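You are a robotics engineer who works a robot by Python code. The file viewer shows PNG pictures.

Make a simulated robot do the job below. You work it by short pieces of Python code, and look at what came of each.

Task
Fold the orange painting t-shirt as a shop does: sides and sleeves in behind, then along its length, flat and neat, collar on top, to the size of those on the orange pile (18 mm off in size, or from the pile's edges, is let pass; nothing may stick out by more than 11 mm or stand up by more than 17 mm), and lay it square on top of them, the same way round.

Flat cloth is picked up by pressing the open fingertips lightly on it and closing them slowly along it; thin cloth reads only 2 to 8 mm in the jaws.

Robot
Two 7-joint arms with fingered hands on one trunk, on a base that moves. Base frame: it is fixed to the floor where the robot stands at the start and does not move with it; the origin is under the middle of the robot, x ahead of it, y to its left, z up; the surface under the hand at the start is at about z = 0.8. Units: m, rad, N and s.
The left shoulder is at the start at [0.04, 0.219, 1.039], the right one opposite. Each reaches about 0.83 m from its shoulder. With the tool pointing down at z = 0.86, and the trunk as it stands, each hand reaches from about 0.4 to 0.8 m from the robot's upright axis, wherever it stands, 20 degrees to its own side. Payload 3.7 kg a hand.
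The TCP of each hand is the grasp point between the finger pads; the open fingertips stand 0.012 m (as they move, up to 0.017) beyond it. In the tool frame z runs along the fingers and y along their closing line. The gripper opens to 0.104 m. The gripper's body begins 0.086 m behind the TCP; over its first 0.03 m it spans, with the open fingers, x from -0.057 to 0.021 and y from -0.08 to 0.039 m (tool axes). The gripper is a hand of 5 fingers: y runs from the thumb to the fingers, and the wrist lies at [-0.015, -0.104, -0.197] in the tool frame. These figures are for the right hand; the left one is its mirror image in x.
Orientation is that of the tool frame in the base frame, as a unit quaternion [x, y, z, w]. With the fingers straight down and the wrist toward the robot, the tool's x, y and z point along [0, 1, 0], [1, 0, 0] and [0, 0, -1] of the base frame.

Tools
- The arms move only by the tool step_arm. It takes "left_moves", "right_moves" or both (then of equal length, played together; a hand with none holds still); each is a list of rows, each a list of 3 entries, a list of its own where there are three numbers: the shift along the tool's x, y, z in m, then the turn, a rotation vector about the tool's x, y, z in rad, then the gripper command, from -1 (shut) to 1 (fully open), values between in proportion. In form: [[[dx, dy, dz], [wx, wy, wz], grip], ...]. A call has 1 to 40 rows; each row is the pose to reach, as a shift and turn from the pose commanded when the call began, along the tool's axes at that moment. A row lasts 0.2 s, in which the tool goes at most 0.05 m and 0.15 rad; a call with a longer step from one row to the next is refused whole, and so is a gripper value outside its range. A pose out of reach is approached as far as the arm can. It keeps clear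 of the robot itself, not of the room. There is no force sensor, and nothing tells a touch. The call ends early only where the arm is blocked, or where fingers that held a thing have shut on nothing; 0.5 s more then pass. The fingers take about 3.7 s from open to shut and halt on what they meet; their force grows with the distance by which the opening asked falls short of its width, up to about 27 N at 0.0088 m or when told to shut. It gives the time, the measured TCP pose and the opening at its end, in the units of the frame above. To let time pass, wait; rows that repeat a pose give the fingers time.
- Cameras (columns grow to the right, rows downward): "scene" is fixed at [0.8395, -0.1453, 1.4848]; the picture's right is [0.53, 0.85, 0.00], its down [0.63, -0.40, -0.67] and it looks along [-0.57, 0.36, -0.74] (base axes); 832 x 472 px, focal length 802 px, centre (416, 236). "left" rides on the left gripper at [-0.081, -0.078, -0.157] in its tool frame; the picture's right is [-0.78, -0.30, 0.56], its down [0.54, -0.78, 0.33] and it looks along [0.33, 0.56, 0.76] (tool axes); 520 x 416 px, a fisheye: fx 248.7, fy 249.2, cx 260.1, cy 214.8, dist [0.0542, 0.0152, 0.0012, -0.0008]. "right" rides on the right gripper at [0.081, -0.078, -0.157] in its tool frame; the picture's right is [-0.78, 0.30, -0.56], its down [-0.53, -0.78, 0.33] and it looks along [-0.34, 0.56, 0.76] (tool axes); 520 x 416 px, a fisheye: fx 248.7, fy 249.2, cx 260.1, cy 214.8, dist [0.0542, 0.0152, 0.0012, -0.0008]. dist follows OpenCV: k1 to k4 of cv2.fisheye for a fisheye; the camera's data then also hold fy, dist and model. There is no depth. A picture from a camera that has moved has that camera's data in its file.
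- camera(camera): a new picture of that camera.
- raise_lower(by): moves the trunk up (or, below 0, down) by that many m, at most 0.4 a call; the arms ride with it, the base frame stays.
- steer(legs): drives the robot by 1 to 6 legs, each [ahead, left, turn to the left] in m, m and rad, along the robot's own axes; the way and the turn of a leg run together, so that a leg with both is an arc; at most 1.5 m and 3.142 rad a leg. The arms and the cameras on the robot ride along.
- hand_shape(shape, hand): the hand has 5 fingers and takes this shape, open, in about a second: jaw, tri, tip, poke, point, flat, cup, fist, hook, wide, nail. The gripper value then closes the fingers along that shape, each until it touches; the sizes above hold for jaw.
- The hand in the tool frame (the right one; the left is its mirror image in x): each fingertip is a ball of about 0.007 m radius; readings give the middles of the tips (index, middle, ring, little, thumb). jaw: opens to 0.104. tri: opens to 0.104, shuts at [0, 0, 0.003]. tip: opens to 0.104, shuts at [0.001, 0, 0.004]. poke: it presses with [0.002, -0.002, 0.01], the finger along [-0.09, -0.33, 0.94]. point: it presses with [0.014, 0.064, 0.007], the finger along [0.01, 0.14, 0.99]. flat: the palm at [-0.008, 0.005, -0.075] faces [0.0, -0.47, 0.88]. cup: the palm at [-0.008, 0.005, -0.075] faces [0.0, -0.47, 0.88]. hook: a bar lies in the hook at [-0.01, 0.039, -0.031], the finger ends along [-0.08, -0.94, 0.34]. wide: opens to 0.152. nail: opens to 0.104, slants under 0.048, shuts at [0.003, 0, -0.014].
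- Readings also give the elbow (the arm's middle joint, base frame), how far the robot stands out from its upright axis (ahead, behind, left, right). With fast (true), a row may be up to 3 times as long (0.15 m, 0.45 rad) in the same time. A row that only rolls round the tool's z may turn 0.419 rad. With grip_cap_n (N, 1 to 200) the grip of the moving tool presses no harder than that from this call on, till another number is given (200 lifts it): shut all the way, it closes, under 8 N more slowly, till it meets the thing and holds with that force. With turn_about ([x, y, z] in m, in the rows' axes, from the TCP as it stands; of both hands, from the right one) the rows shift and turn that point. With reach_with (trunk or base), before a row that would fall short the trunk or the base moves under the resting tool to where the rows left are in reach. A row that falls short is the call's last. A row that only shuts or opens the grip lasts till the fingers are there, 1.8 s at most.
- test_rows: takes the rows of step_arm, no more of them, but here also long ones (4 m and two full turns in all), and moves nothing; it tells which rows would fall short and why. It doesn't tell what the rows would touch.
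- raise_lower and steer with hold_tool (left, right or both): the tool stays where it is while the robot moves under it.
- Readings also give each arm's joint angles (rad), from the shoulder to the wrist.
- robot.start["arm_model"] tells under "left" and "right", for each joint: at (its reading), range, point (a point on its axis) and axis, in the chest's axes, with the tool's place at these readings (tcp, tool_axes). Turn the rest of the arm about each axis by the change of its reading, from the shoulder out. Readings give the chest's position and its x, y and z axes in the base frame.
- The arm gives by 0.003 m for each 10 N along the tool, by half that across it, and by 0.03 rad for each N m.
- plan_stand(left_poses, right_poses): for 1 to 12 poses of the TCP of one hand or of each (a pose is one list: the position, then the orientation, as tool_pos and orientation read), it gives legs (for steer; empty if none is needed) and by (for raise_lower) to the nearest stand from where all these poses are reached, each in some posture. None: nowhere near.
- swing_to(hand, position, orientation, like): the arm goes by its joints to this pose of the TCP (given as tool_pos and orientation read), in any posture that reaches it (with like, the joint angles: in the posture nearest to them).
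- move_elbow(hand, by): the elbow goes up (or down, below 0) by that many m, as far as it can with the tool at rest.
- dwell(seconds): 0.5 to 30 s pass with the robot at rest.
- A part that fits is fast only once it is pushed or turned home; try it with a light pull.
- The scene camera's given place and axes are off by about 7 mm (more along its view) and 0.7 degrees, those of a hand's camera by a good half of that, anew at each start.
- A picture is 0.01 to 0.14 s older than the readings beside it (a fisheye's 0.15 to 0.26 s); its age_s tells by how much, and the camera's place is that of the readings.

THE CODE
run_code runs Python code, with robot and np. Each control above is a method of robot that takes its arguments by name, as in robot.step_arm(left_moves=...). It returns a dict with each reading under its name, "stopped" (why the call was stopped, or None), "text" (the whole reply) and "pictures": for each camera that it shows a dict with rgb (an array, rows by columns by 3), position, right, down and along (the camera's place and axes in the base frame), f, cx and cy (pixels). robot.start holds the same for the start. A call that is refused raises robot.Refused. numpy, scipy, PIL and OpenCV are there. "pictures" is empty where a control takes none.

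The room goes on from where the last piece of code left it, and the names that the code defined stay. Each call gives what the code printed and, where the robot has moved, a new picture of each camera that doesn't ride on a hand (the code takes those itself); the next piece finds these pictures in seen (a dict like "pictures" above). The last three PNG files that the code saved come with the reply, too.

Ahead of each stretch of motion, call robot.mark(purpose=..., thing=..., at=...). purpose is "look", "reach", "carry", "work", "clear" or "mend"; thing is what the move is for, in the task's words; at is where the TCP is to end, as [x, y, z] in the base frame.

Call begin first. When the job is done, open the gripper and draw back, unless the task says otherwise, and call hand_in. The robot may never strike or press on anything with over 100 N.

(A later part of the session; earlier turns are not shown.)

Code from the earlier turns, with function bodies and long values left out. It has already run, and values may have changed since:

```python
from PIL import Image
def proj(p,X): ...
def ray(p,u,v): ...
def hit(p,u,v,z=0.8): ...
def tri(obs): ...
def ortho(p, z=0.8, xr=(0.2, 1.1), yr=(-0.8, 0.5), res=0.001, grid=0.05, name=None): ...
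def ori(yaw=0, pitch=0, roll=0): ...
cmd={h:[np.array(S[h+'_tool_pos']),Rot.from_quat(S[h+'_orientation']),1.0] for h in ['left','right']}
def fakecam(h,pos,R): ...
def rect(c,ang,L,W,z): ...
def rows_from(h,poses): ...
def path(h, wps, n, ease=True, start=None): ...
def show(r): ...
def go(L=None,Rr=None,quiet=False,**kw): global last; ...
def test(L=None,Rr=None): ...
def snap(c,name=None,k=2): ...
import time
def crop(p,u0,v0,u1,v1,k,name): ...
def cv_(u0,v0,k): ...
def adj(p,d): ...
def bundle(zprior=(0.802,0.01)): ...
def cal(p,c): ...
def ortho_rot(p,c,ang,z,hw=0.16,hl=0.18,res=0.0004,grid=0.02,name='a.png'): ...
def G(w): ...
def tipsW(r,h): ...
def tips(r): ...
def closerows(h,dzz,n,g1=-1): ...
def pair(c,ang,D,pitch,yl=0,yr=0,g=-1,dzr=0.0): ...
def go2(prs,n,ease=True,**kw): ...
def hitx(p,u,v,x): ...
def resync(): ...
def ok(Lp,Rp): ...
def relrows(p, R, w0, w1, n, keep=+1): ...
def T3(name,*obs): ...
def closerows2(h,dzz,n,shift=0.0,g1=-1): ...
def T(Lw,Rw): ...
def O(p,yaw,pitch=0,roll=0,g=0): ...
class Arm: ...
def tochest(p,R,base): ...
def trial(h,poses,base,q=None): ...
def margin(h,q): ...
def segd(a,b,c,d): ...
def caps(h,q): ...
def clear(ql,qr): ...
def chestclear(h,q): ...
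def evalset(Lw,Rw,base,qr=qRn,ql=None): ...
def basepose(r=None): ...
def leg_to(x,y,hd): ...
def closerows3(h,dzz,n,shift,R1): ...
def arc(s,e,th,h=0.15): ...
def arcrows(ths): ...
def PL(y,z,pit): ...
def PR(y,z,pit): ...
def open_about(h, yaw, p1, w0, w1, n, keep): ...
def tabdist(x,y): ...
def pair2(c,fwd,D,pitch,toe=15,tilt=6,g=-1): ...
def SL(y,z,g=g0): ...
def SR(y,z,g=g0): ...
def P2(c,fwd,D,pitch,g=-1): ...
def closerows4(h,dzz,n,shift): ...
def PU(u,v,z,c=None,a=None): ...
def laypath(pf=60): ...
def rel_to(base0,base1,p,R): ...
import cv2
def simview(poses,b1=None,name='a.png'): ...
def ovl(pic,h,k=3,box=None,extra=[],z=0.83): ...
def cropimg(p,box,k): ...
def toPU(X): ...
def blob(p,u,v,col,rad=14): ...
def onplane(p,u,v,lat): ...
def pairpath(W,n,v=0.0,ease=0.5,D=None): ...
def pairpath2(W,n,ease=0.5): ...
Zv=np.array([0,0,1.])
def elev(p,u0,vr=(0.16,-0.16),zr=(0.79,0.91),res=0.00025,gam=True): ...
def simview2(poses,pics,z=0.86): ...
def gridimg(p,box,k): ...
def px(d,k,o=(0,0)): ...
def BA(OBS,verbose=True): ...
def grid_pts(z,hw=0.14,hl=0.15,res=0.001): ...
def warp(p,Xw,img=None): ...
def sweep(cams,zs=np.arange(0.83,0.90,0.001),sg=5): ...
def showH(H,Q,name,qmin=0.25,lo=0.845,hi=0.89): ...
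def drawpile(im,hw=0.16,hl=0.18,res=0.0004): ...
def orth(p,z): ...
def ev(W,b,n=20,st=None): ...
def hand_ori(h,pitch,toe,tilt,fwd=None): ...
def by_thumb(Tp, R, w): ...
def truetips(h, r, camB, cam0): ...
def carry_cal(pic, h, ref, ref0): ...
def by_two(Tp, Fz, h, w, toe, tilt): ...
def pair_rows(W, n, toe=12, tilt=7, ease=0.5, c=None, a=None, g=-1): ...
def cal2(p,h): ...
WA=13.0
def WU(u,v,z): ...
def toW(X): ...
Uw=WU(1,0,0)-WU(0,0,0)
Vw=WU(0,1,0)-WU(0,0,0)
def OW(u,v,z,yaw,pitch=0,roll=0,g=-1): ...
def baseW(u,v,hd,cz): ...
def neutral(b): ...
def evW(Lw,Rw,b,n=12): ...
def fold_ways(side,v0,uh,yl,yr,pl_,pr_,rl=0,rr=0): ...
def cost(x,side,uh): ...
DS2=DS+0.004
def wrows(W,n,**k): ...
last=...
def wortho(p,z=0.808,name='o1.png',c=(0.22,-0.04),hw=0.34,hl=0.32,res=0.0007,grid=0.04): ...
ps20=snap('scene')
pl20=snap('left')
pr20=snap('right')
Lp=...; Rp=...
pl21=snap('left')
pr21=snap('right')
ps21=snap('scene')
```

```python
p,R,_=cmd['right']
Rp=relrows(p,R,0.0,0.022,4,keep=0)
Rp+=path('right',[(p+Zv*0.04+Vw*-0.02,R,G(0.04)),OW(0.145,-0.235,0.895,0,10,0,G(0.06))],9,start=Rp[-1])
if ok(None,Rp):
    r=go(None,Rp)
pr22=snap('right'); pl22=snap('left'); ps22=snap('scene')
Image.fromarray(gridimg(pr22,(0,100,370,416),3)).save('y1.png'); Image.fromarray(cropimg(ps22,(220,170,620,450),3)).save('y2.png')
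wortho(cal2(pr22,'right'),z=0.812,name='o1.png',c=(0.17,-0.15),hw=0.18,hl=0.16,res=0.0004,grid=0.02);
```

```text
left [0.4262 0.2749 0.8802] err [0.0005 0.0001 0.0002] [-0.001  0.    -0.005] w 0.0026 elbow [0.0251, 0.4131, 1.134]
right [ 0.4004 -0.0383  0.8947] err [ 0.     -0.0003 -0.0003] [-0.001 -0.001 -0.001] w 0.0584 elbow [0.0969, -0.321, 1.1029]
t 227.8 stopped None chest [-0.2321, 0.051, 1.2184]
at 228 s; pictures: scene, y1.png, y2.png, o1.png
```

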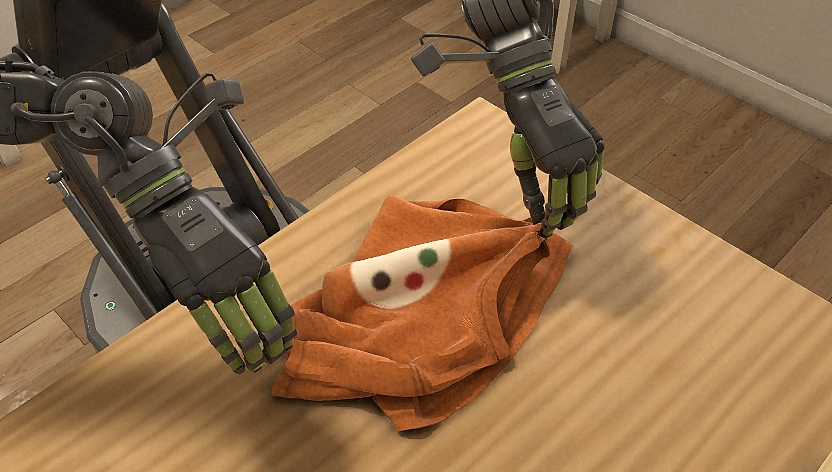

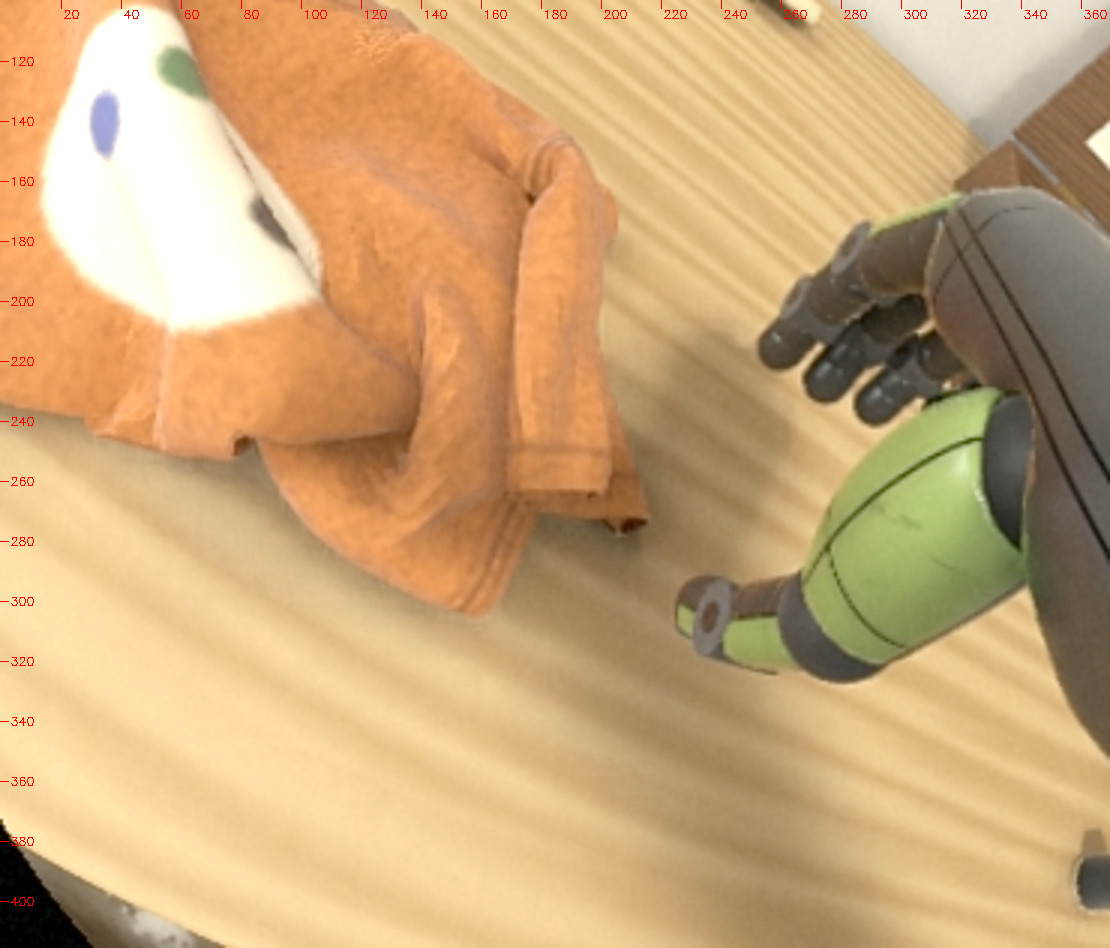

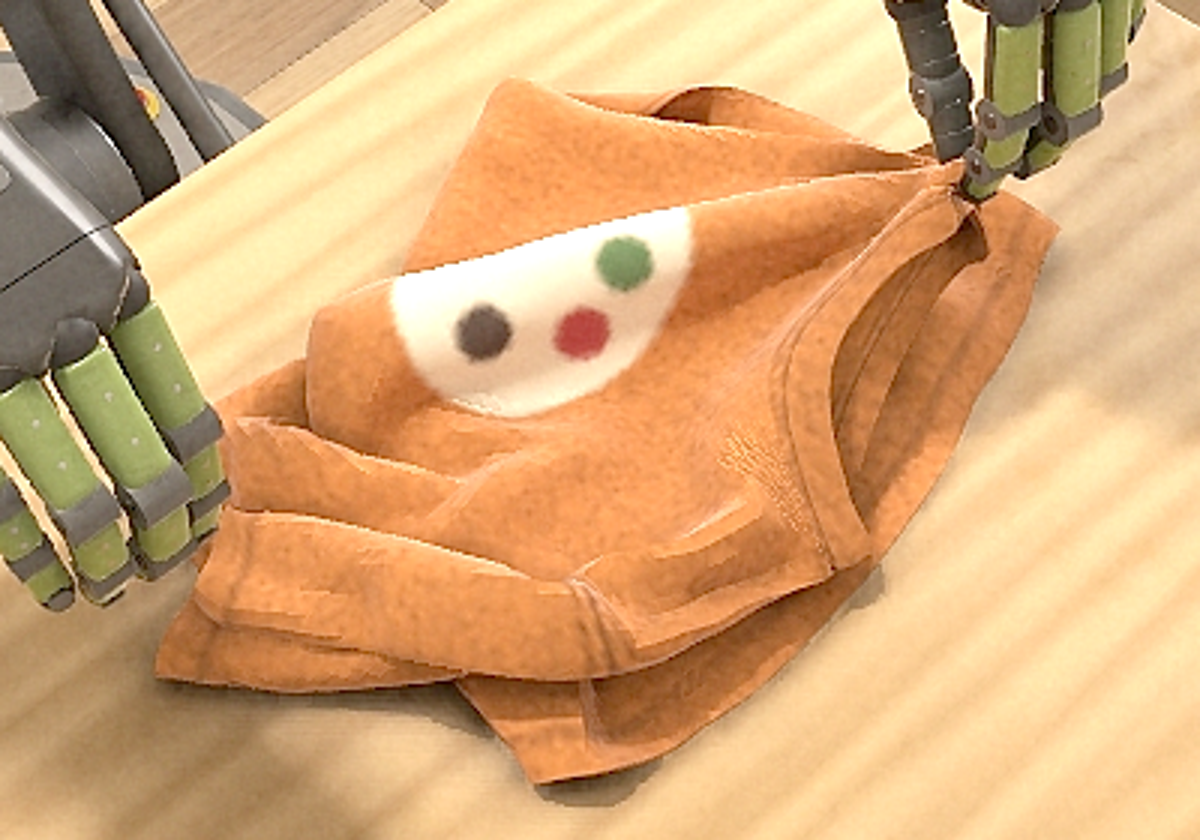

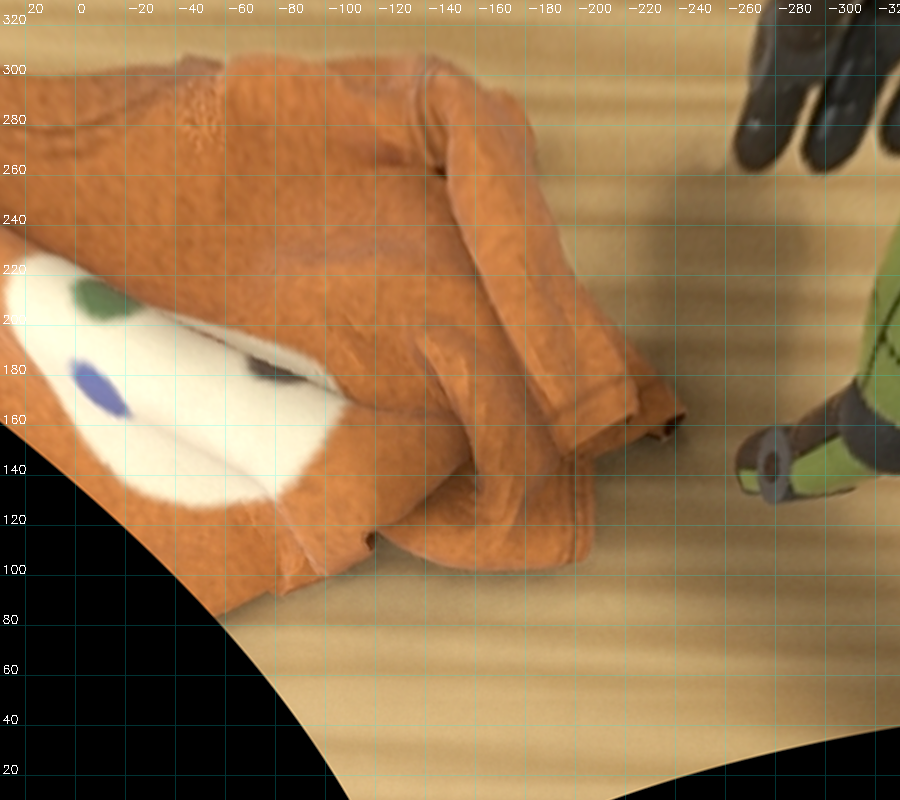

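```python
R22=cal2(pr22,'right'); R22o=cal(pr22,'right'); S22=cal(ps22,'scene')
for n,a,b in [('corner',(215.3,273.5),(272,395)),('rollR',(201,263.5),(285,369)),('rollL',(170,264),(295.5,340)),('green',(59,123),(428,257.5))]:
    for q in (R22,R22o):
        X,e=tri([(q,*a),(S22,*b)]); print(n,toW(X).round(4),np.round(e,4))
print(np.array([toW(x) for x in tipsW(last,'right')]).round(4))
print('tips in scene',proj(S22,tipsW(last,'right')).round(1))
```

```text
corner [ 0.1665 -0.2445  0.8088] [0.0007 0.0007]
corner [ 0.1642 -0.2433  0.8047] [0.0007 0.0007]
rollR [ 0.1606 -0.2213  0.8225] [0.0007 0.0007]
rollR [ 0.1584 -0.2201  0.8188] [0.0007 0.0007]
rollL [ 0.1424 -0.1932  0.8241] [0.0011 0.0011]
rollL [ 0.1403 -0.1917  0.8205] [0.0008 0.0008]
green [ 0.1787 -0.0383  0.8532] [0.0008 0.0008]
green [ 0.1778 -0.0369  0.852 ] [0.0013 0.0013]
[[ 0.1815 -0.2301  0.8974]
 [ 0.1817 -0.2464  0.8974]
 [ 0.1815 -0.2629  0.9009]
 [ 0.1815 -0.2774  0.9137]
 [ 0.1081 -0.2355  0.8853]]
tips in scene [[281.2 343. ]
 [266.9 354.2]
 [251.1 363.1]
 [235.  365.1]
 [228.8 308.2]]
at 228 s; pictures: none, as the robot has not moved
```

```python
def pinch_rows(h,Tp,R,w0,napp=6,via=None,dz=0.0):
    a=by_thumb(Tp+Zv*0.02,R,w0); b=by_thumb(Tp,R,w0)
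    out=path(h,([via] if via else [])+[a,b],napp)
    n=int(np.ceil(w0/0.006))
    for w in np.linspace(w0,0.002,n+1)[1:]: out.append(by_thumb(Tp+Zv*dz*(1-w/w0),R,w))
    p,R_,_=out[-1]; out.append((p,R_,-1)); return out
robot.mark(purpose='mend',thing='the t-shirt\'s right cuff',at=[float(x) for x in WU(0.163,-0.215,0.813)])
Rr_=ori(WA-45,-2,0)
Rp=pinch_rows('right',WU(0.158,-0.211,0.8108),Rr_,0.040,napp=10)
print([toW(o[0]+o[1].apply([0,(o[2]+1)/2*0.104/2+0.007,0.004])).round(4).tolist() for o in Rp[9::3]])
if ok(None,Rp):
    r=go(None,Rp)
pr23=snap('right'); ps23=snap('scene')
Image.fromarray(np.concatenate([cropimg(pr23,(150,170,330,330),5),cropimg(ps23,(220,290,380,450),5)],1)).save('y1.png')
print(np.array([toW(x) for x in tipsW(last,'right')]).round(4))
```

```text
[[0.1965, -0.2495, 0.8074], [0.185, -0.238, 0.808], [0.1735, -0.2265, 0.8085]]
left [0.4261 0.2758 0.8802] err [0.0004 0.001  0.0002] [-0.002 -0.001 -0.005] w 0.0026 elbow [0.0249, 0.414, 1.1339]
right [ 0.4158 -0.0139  0.8144] err [0.0009 0.0023 0.0014] [-0.002  0.002 -0.003] w 0.0 elbow [0.127, -0.1919, 1.0611]
t 232.4 stopped None chest [-0.2322, 0.0521, 1.2175]
[[ 0.1696 -0.2097  0.8105]
 [ 0.158  -0.2278  0.8096]
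 [ 0.1453 -0.2338  0.814 ]
 [ 0.1368 -0.2475  0.8266]
 [ 0.165  -0.2175  0.812 ]]
at 233 s; pictures: scene, y1.png
```

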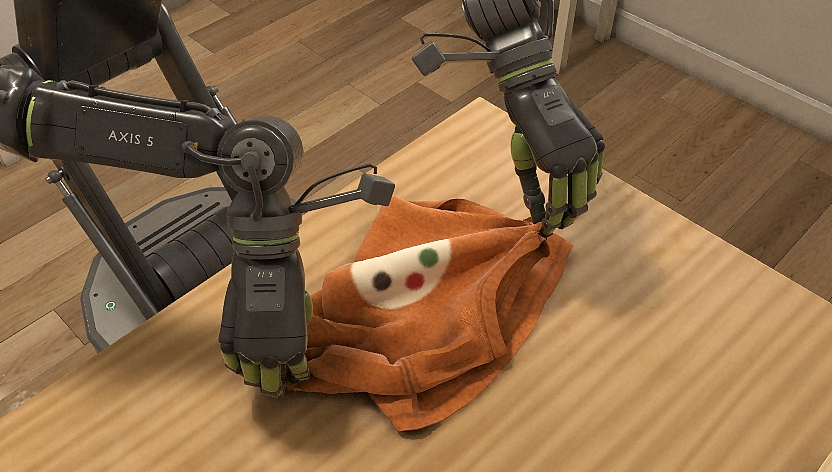

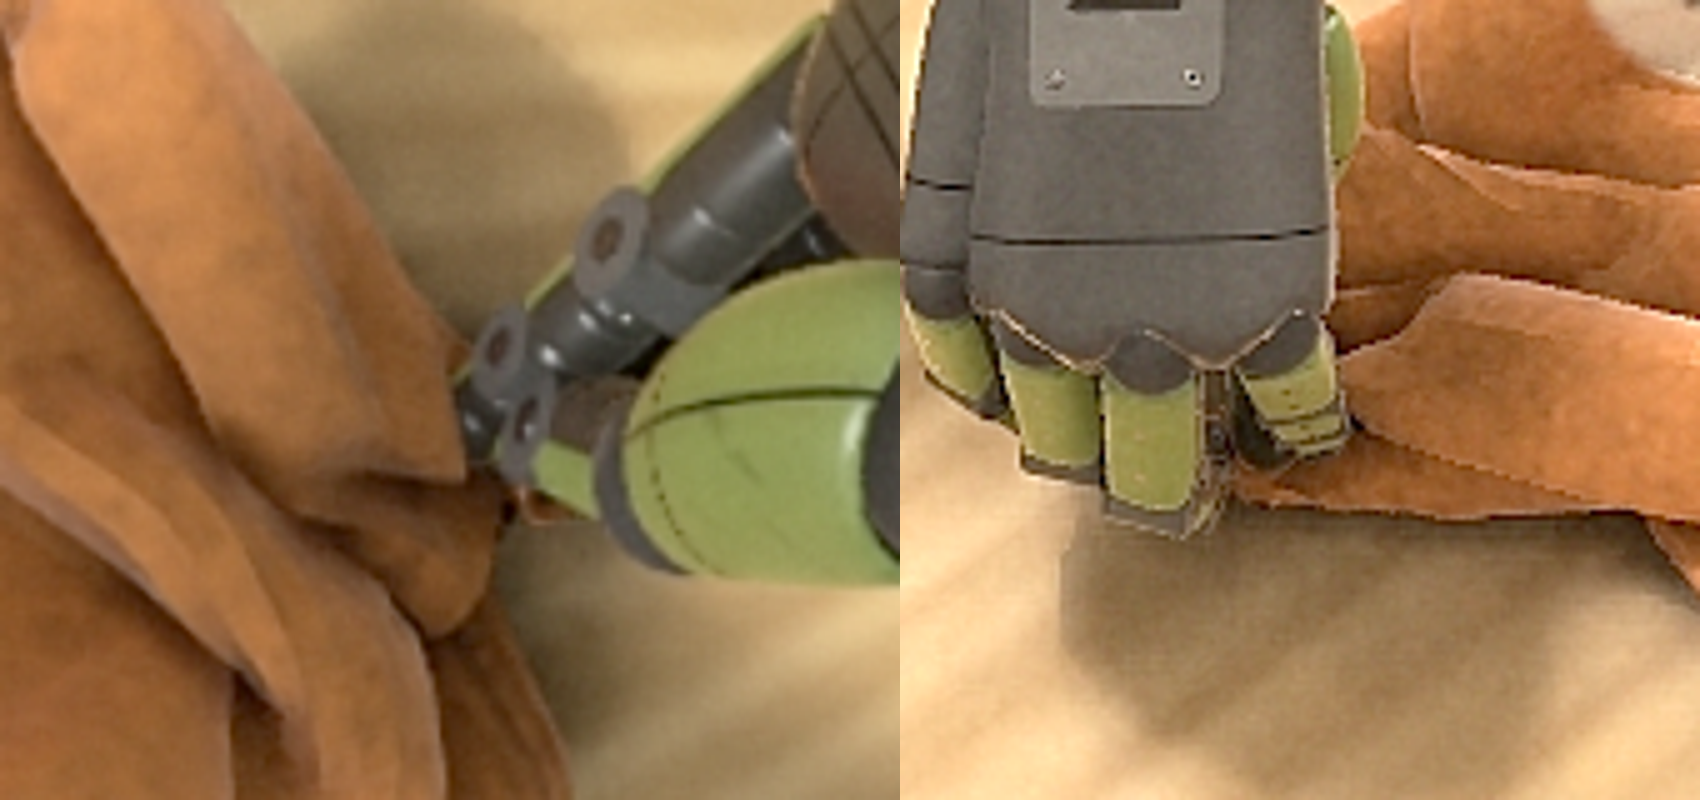

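```python
p,R,_=cmd['right']
Rp=path('right',[(p+Zv*0.05-Vw*0.005,ori(WA-38,3,0),-1)],4)
if ok(None,Rp):
    r=go(None,Rp)
pr24=snap('right'); ps24=snap('scene')
Image.fromarray(np.concatenate([cropimg(pr24,(130,150,330,350),4),cropimg(ps24,(190,250,390,450),4)],1)).save('y1.png')
```

```text
left [0.4263 0.2757 0.8802] err [0.0006 0.0009 0.0002] [-0.002 -0.001 -0.005] w 0.0026 elbow [0.0249, 0.414, 1.1339]
right [ 0.4163 -0.0205  0.8628] err [ 0.0002  0.0006 -0.0002] [-0.002 -0.004  0.003] w 0.0 elbow [0.13, -0.2219, 1.0791]
t 233.7 stopped None chest [-0.2317, 0.0516, 1.2178]
at 234 s; pictures: scene, y1.png
```

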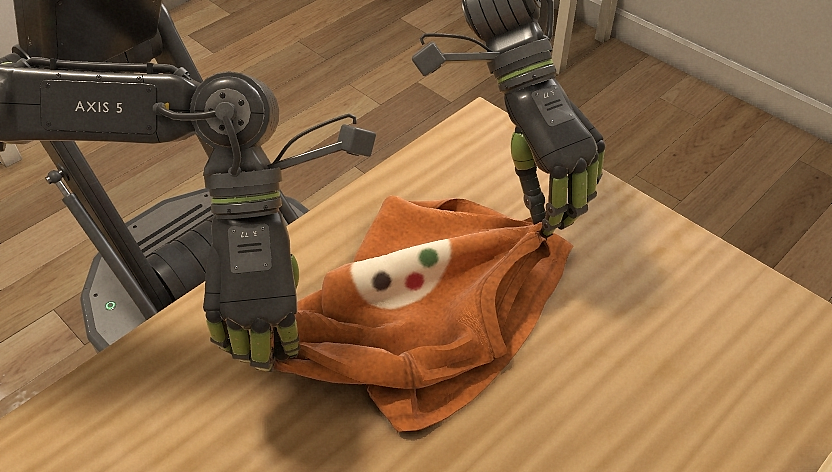

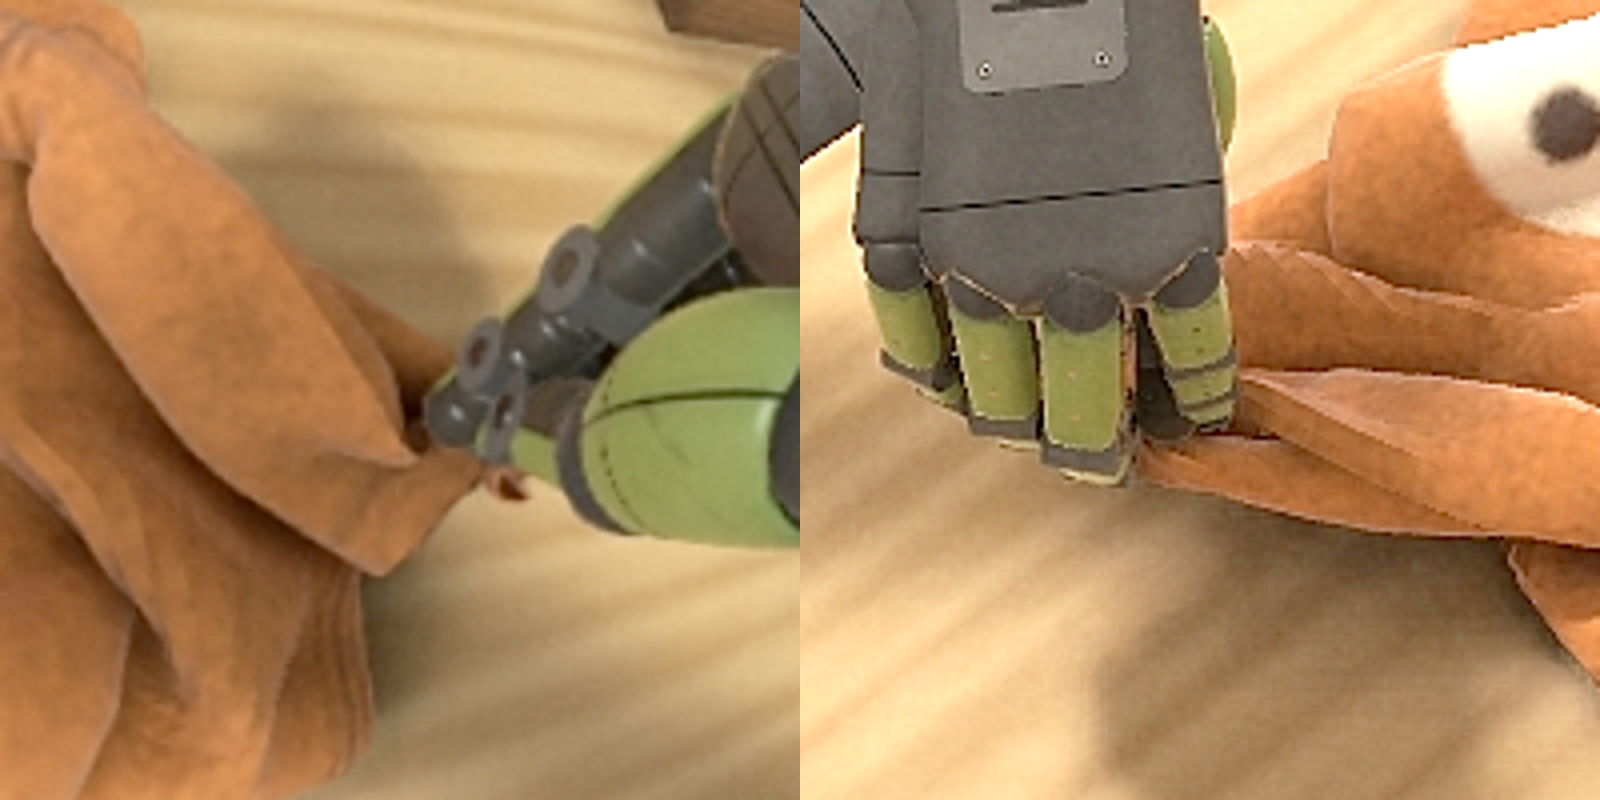

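```python
p,R,_=cmd['right']; R1=ori(WA-50,3,0)
Rp=path('right',[(WU(0.125,-0.235,0.862),ori(WA-42,3,0),-1),(WU(0.088,-0.232,0.832),R1,-1)],6)
Rp+=relrows(Rp[-1][0],R1,0.0,0.024,4,keep=0)
Rp+=path('right',[(WU(0.10,-0.24,0.87),R1,G(0.035)),(WU(0.17,-0.255,0.885),ori(WA-55,0,0),G(0.05))],7,start=Rp[-1])
if ok(None,Rp):
    r=go(None,Rp)
pr25=snap('right'); ps25=snap('scene')
Image.fromarray(gridimg(pr25,(60,120,360,416),3)).save('y1.png'); Image.fromarray(cropimg(ps25,(180,220,520,450),3)).save('y2.png')
wortho(cal(pr25,'right'),z=0.812,name='o1.png',c=(0.17,-0.17),hw=0.16,hl=0.16,res=0.0004,grid=0.02);
```

```text
left [0.4263 0.2755 0.8807] err [0.0006 0.0007 0.0007] [-0.003  0.    -0.005] w 0.0026 elbow [0.0249, 0.414, 1.1339]
right [ 0.4295 -0.0509  0.8856] err [0.0003 0.0009 0.0006] [-0.001  0.002 -0.001] w 0.0502 elbow [0.139, -0.2088, 1.091]
t 239.0 stopped None chest [-0.2317, 0.0515, 1.2179]
at 239 s; pictures: scene, y1.png, y2.png, o1.png
```

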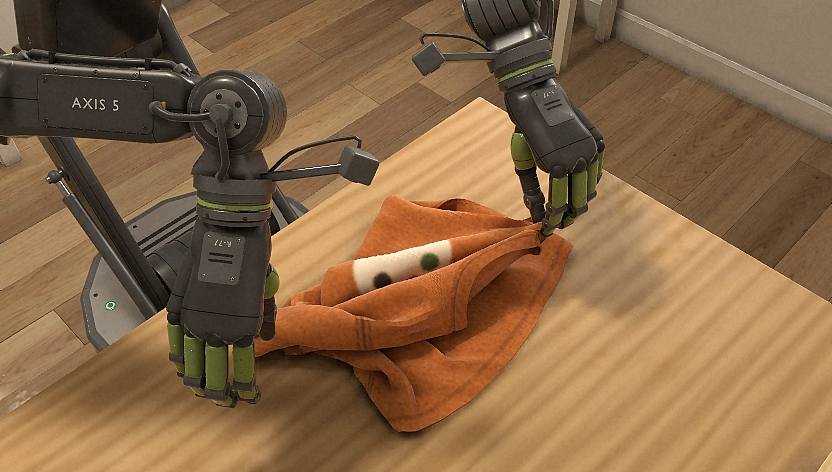

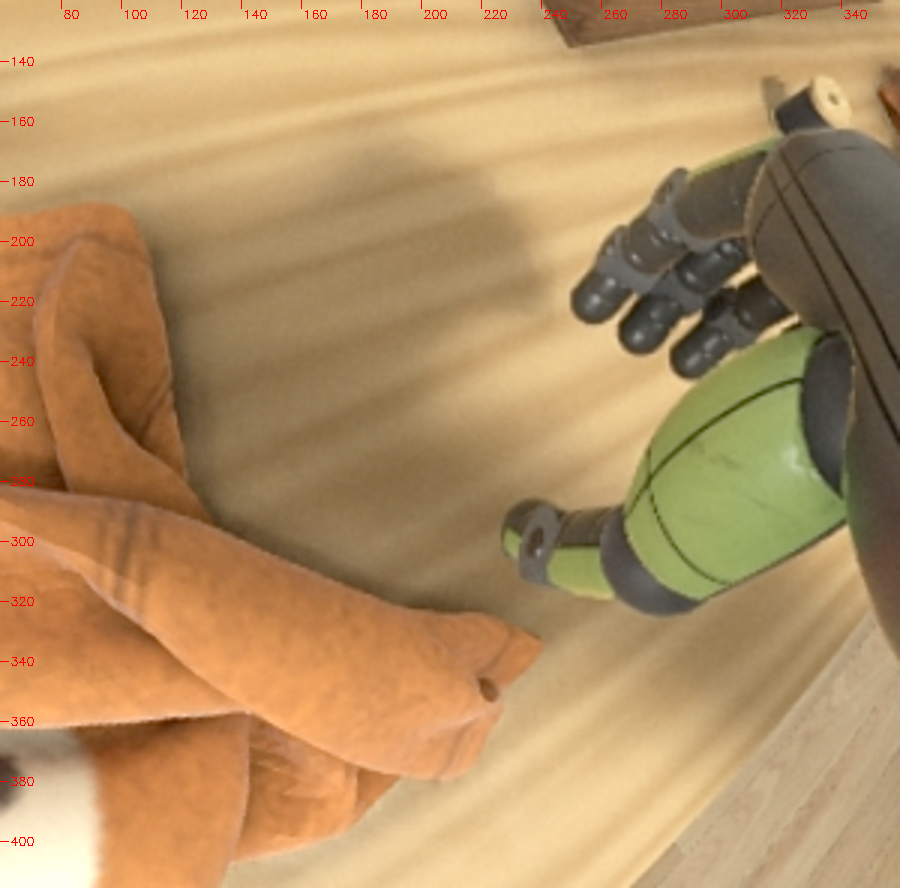

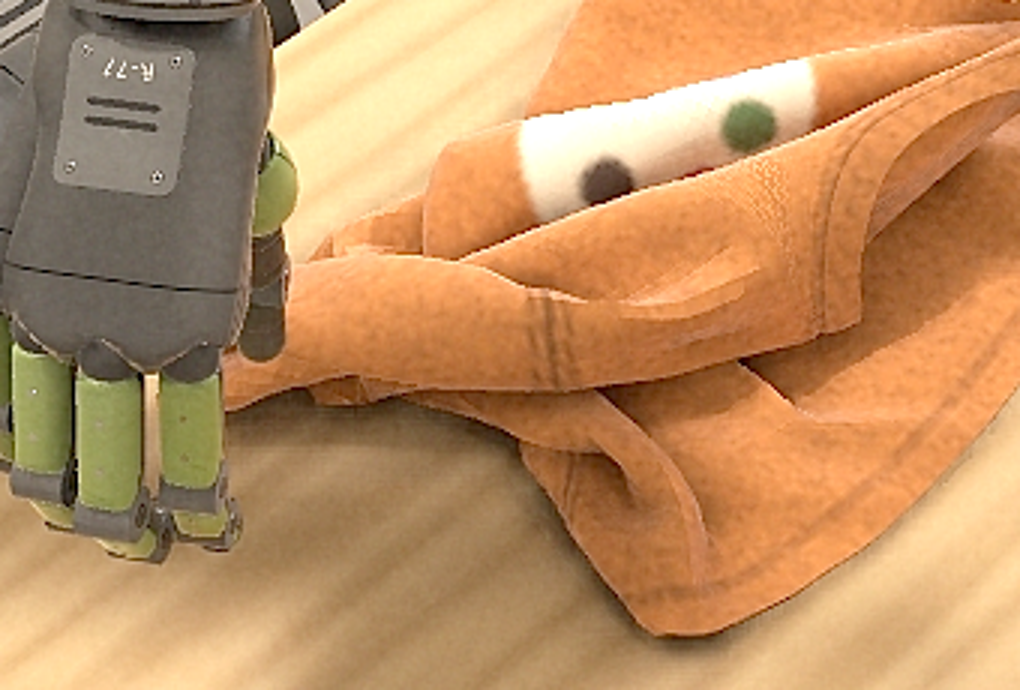

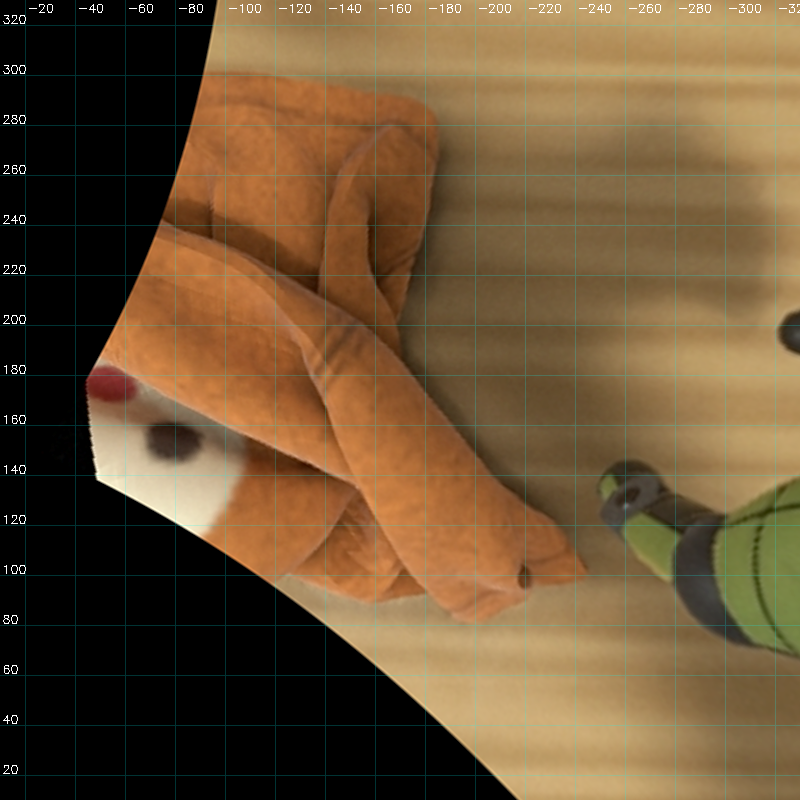

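```python
Rr_=ori(WA-40,-2,0)
Rp=pinch_rows('right',WU(0.102,-0.212,0.8105),Rr_,0.042,napp=7)
if ok(None,Rp):
    r=go(None,Rp)
    p,R,_=cmd['right']
    Rp=path('right',[(p+Zv*0.05,ori(WA-32,3,0),-1)],3)
    if ok(None,Rp): r=go(None,Rp)
pr26=snap('right'); ps26=snap('scene')
Image.fromarray(np.concatenate([cropimg(pr26,(130,150,330,350),4),cropimg(ps26,(150,220,350,420),4)],1)).save('y1.png')
print(np.array(last['right_fingertips']).round(4))
```

```text
left [0.4259 0.2756 0.8804] err [0.0002 0.0008 0.0004] [-0.002 -0.001 -0.005] w 0.0026 elbow [0.0248, 0.4129, 1.134]
right [ 0.3616 -0.0281  0.8152] err [0.0006 0.001  0.0025] [-0.001  0.002  0.001] w 0.0 elbow [0.1089, -0.2441, 1.053]
t 243.0 stopped None chest [-0.2329, 0.0516, 1.2176]
left [0.4263 0.2756 0.8804] err [0.0006 0.0008 0.0004] [-0.001  0.    -0.005] w 0.0026 elbow [0.025, 0.414, 1.1339]
right [ 0.3614 -0.0291  0.8624] err [ 0.0004  0.     -0.0003] [ 0.    -0.003  0.001] w 0.0 elbow [0.11, -0.2661, 1.0689]
t 244.3 stopped None chest [-0.2319, 0.0513, 1.2176]
[[ 0.0071  0.0045  0.0049]
 [-0.0129  0.0007  0.004 ]
 [-0.0281 -0.0011  0.0012]
 [-0.0415  0.0003 -0.0124]
 [-0.0007 -0.0022  0.002 ]]
at 245 s; pictures: scene, y1.png
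```

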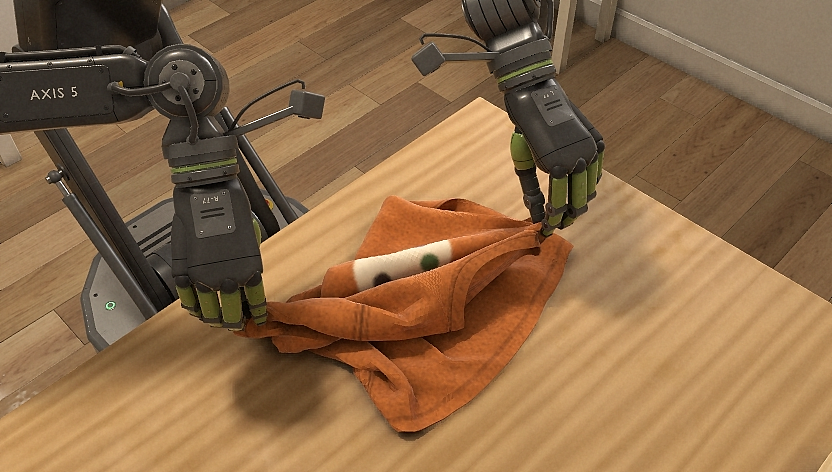

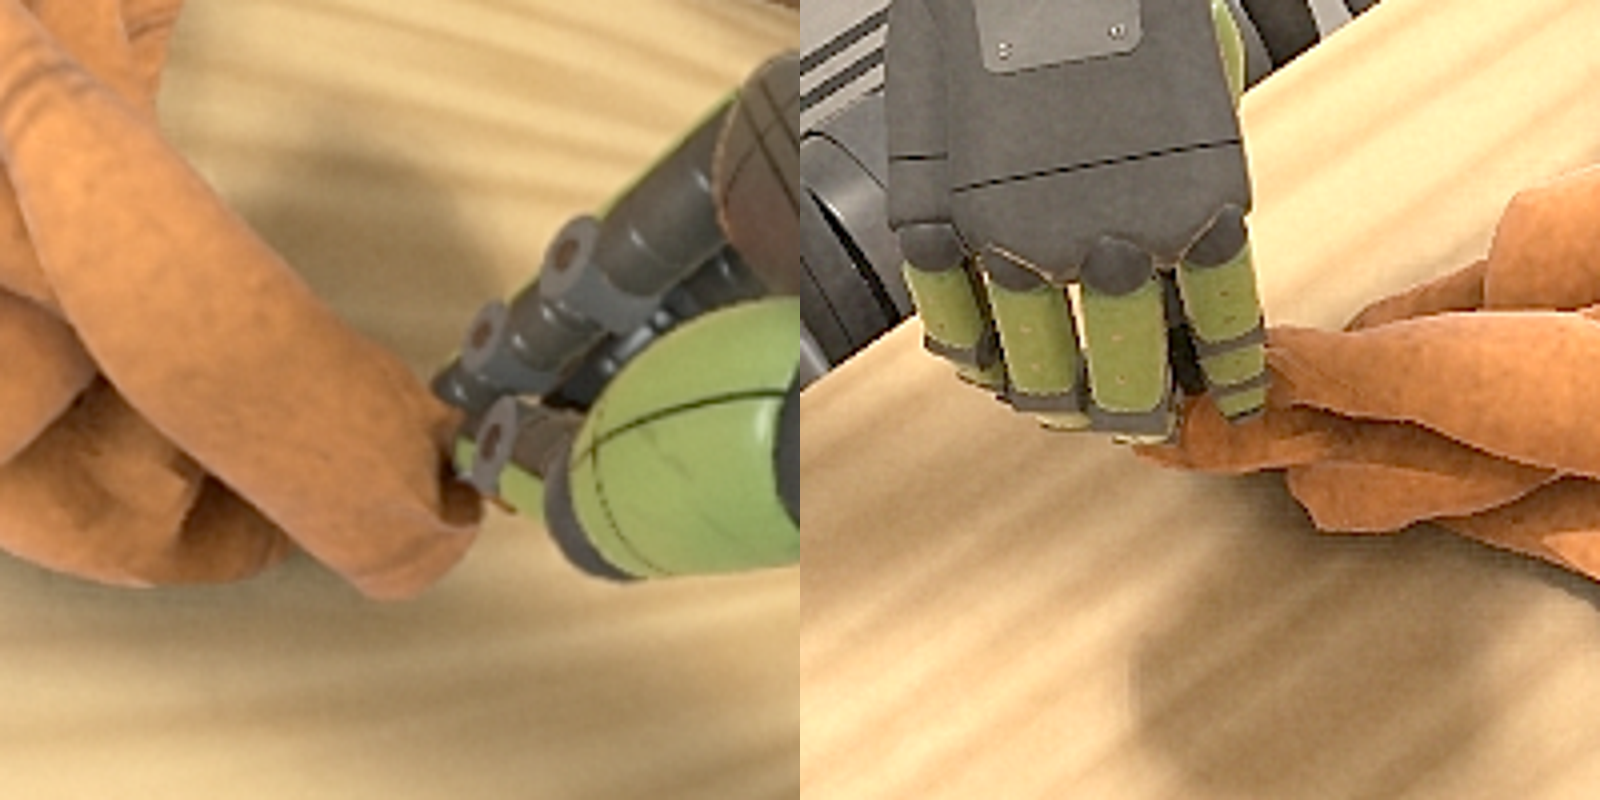

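```python
robot.mark(purpose='mend',thing='the t-shirt',at=[float(x) for x in WU(0.17,-0.04,1.15)])
RLh=hand_ori('left',20,12,7,WA); RRh=hand_ori('right',20,5,10,WA)
Lp=path('left',[(WU(0.22,0.085,1.0),hand_ori('left',14,12,7,WA),-1),(WU(0.17,0.125,1.17),RLh,-1)],14)
Rp=path('right',[(WU(0.14,-0.225,0.97),ori(WA-15,10,0),-1),(WU(0.17,-0.215,1.12),RRh,-1)],14)
if ok(Lp,Rp):
    r=go(Lp,Rp)
pl27=snap('left'); pr27=snap('right'); ps27=snap('scene')
Image.fromarray(np.concatenate([gridimg(pl27,(150,20,520,416),2),gridimg(pr27,(0,20,370,416),2)],1)).save('y1.png')
```

```text
left [0.3438 0.3191 1.1699] err [ 0.      0.0007 -0.0001] [ 0.002  0.003 -0.004] w 0.0026 elbow [-0.053, 0.5211, 1.2609]
right [ 0.4207 -0.0124  1.1204] err [0.0005 0.0004 0.0004] [-0.     0.004  0.001] w 0.0 elbow [0.111, -0.3322, 1.1701]
t 248.5 stopped None chest [-0.2326, 0.0515, 1.2182]
at 249 s; pictures: scene, y1.png
```

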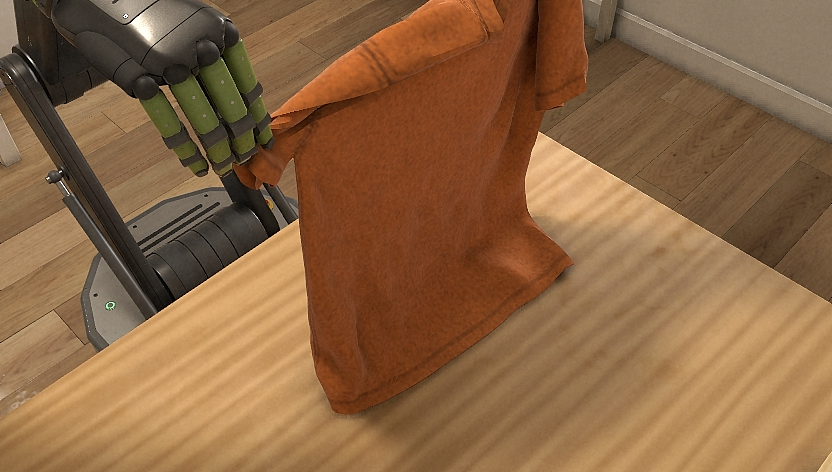

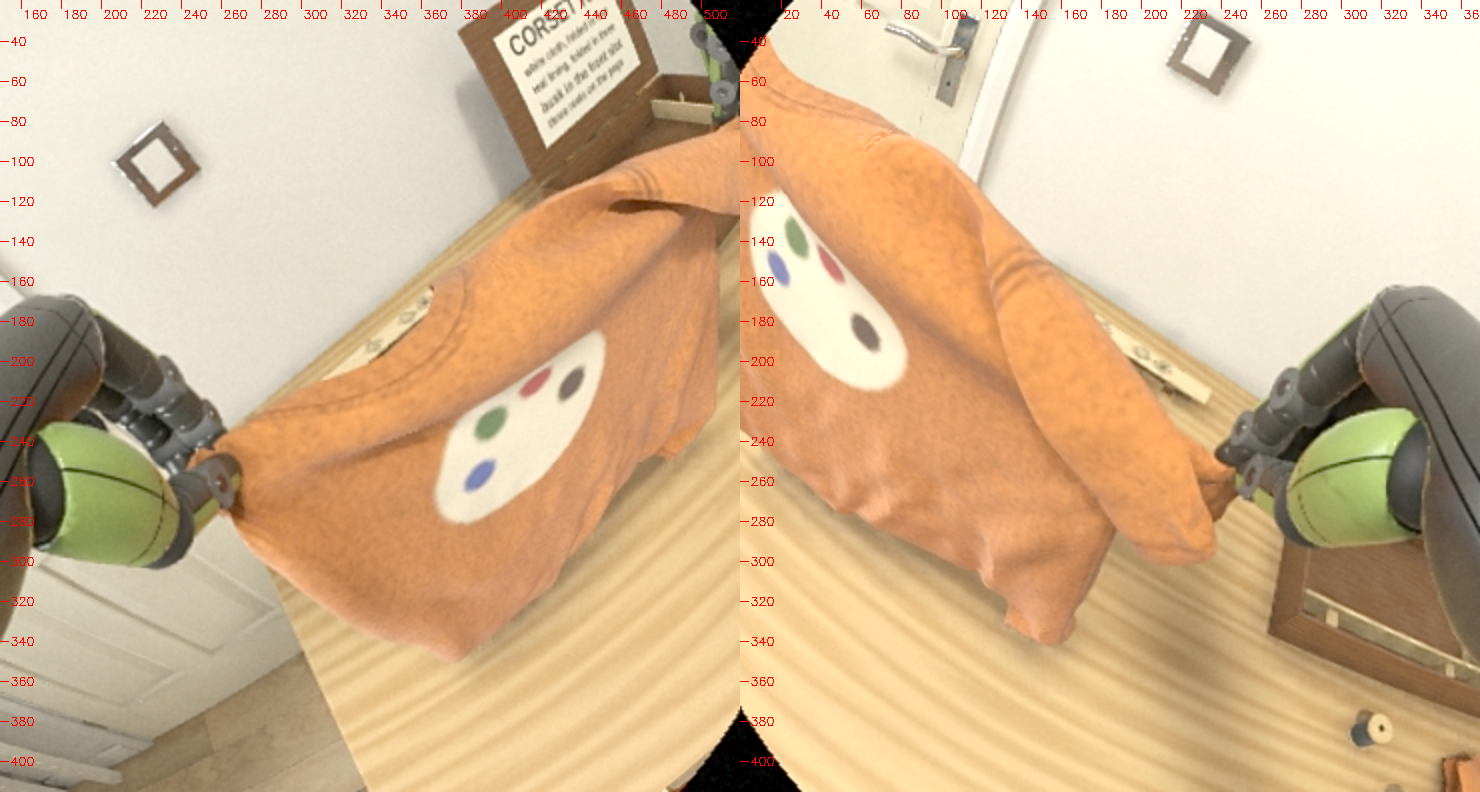

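```python
RLh=hand_ori('left',38,12,7,WA); RRh=hand_ori('right',30,0,10,WA)
Lp=path('left',[(WU(0.21,0.095,1.28),hand_ori('left',30,12,7,WA),-1),(WU(0.325,0.045,1.33),RLh,-1)],13)
Rp=path('right',[(WU(0.21,-0.228,1.175),hand_ori('right',25,3,10,WA),-1),(WU(0.325,-0.262,1.19),RRh,-1)],13)
print([round(np.linalg.norm(a[0]-b[0]),3) for a,b in zip(Lp,Rp)])
if ok(Lp,Rp):
    r=go(Lp,Rp)
time.sleep(0.5)
pl28=snap('left'); pr28=snap('right'); ps28=snap('scene')
Image.fromarray(np.concatenate([gridimg(pl28,(150,20,520,416),2),gridimg(pr28,(0,20,370,416),2)],1)).save('y1.png')
```

```text
[np.float64(0.343), np.float64(0.343), np.float64(0.342), np.float64(0.342), np.float64(0.342), np.float64(0.343), np.float64(0.343), np.float64(0.343), np.float64(0.343), np.float64(0.342), np.float64(0.34), np.float64(0.339), np.float64(0.337)]
left [0.5138 0.2763 1.3303] err [0.001  0.0009 0.0003] [ 0.001  0.001 -0.002] w 0.0026 elbow [0.0399, 0.3649, 1.316]
right [ 0.5823 -0.0238  1.1902] err [ 0.0005 -0.      0.0002] [-0.006 -0.002  0.001] w 0.0 elbow [0.159, -0.2361, 1.2042]
t 256.5 stopped None chest [-0.2313, 0.0513, 1.2172]
at 258 s; pictures: scene, y1.png
```

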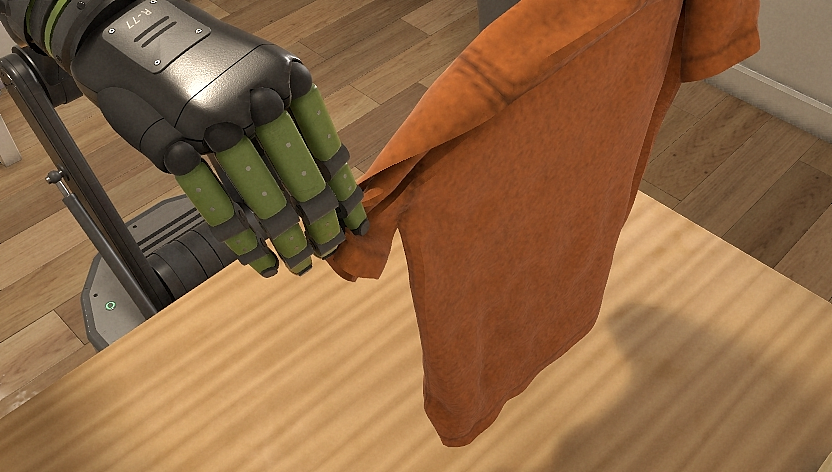

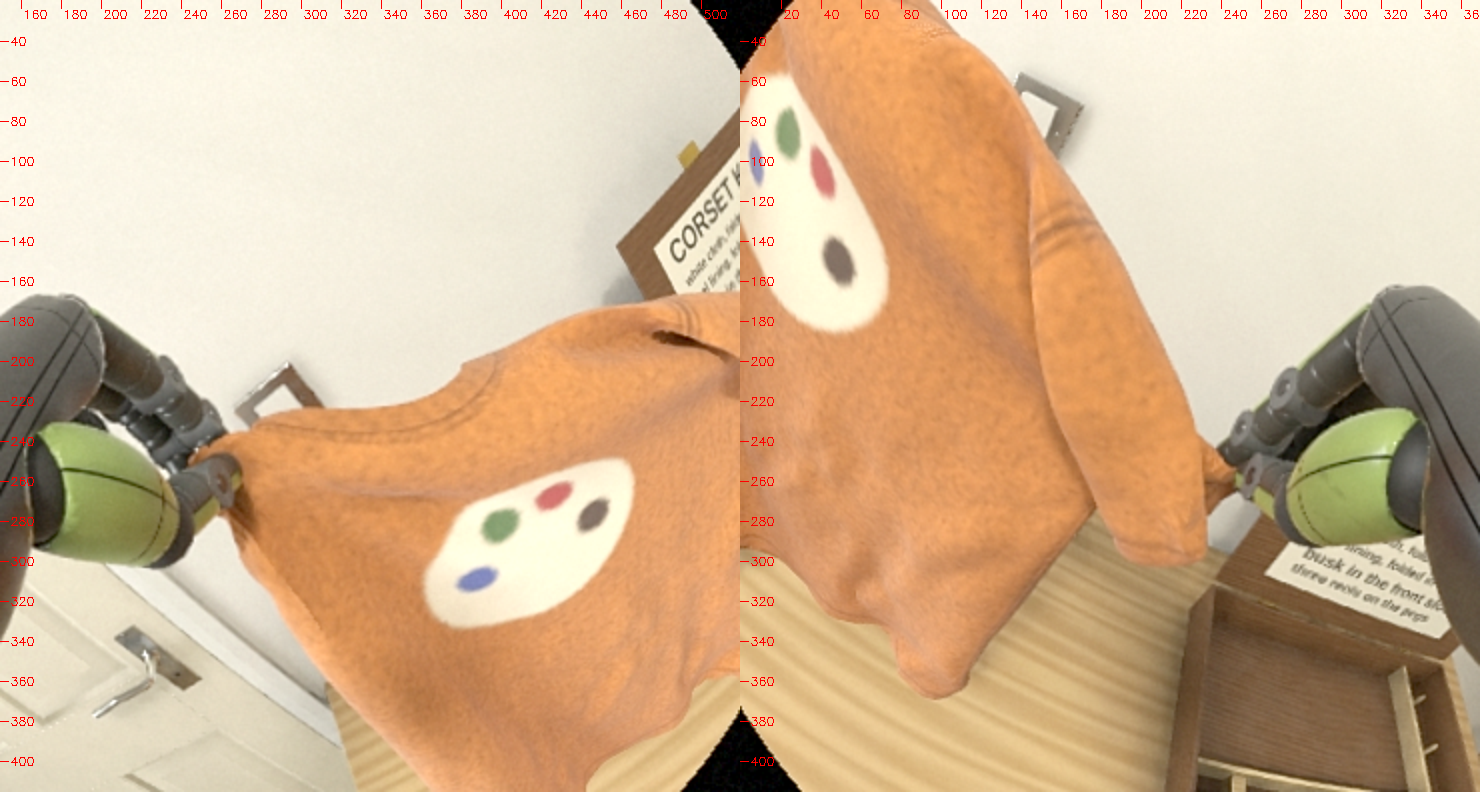

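```python
S28=cal(ps28,'scene'); R28=cal(pr28,'right'); L28=cal(pl28,'left')
def T2(n,*o):
    X,e=tri(o); print(n,toW(X).round(3),np.round(e,3)); return toW(X)
T2('hemR',(R28,99,368),(S28,455,446)); T2('armpitR',(R28,178,272),(S28,399,228))
T2('black',(L28,445,277),(R28,49,150)); T2('red',(L28,426,267),(R28,41,105)); T2('green',(L28,399,282),(R28,23,85)); T2('blue',(L28,388,309),(R28,7,100))
def onU(p,u,v,U0):
    d=ray(p,u,v); t=((WU(U0,0,0)-p['position'])@Uw)/(d@Uw); return toW(p['position']+t*d).round(3)
for uv in [(490,423),(530,383),(560,360),(590,332),(683,82),(758,50)]: print(uv,onU(S28,*uv,0.32),onU(S28,*uv,0.35))
```

```text
hemR [ 0.333 -0.166  0.821] [0.002 0.002]
armpitR [ 0.321 -0.217  1.143] [0.001 0.001]
black [ 0.329 -0.075  1.182] [0.001 0.001]
red [ 0.327 -0.06   1.215] [0.001 0.001]
green [ 0.33  -0.031  1.22 ] [0.001 0.001]
blue [ 0.334 -0.008  1.198] [0. 0.]
(490, 423) [ 0.32  -0.093  0.754] [ 0.35  -0.137  0.848]
(530, 383) [ 0.32  -0.029  0.756] [ 0.35  -0.081  0.851]
(560, 360) [0.32  0.026 0.741] [ 0.35  -0.034  0.837]
(590, 332) [0.32  0.082 0.737] [0.35  0.016 0.834]
(683, 82) [0.32  0.131 1.061] [0.35  0.058 1.116]
(758, 50) [0.32  0.292 1.014] [0.35  0.198 1.075]
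at 258 s; pictures: none, as the robot has not moved
```

```python
robot.mark(purpose='mend',thing='the t-shirt',at=[float(x) for x in WU(0.0,0.057,0.825)])
r=robot.steer(legs=[[0.14,0,0]]); last=r; print(r['stopped'],basepose(),tabdist(*basepose()[:2])); resync()
print(toW(cmd['left'][0]),toW(cmd['right'][0]))
def LR(u,zl,pl_,pr_,vl=0.057,vr=-0.264,dz=0.115):
    return (WU(u,vl,zl),hand_ori('left',pl_,12,7,WA),-1),(WU(u,vr,zl-dz),hand_ori('right',pr_,0,10,WA),-1)
W=[LR(0.468,1.285,40,32),LR(0.44,1.245,40,32),LR(0.33,1.145,38,30),LR(0.22,1.04,36,28)]
Lp=path('left',[w[0] for w in W],16); Rp=path('right',[w[1] for w in W],16)
if ok(Lp,Rp):
    r=go(Lp,Rp)
ps29=snap('scene'); wortho(cal(ps29,'scene'),name='o1.png');
```

```text
None (-0.1004, 0.0859, np.float64(13.235325067522018), 1.2172) 0.31508929250031864
left [-0.0022  0.0001 -0.0004]
right [-0.0013 -0.      0.0007]
[0.46439067 0.04629407 1.32914175] [ 0.46468453 -0.26128269  1.1905679 ]
left [0.4086 0.2637 1.0397] err [ 0.0008  0.0003 -0.0003] [ 0.001 -0.002 -0.   ] w 0.0023 elbow [0.082, 0.546, 1.145]
right [ 0.4806 -0.0496  0.924 ] err [ 0.0006 -0.0003 -0.001 ] [-0.003 -0.    -0.003] w 0.0 elbow [0.13, -0.3669, 1.0751]
t 264.2 stopped None chest [-0.0978, 0.0828, 1.2172]
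at 265 s; pictures: scene, o1.png
```

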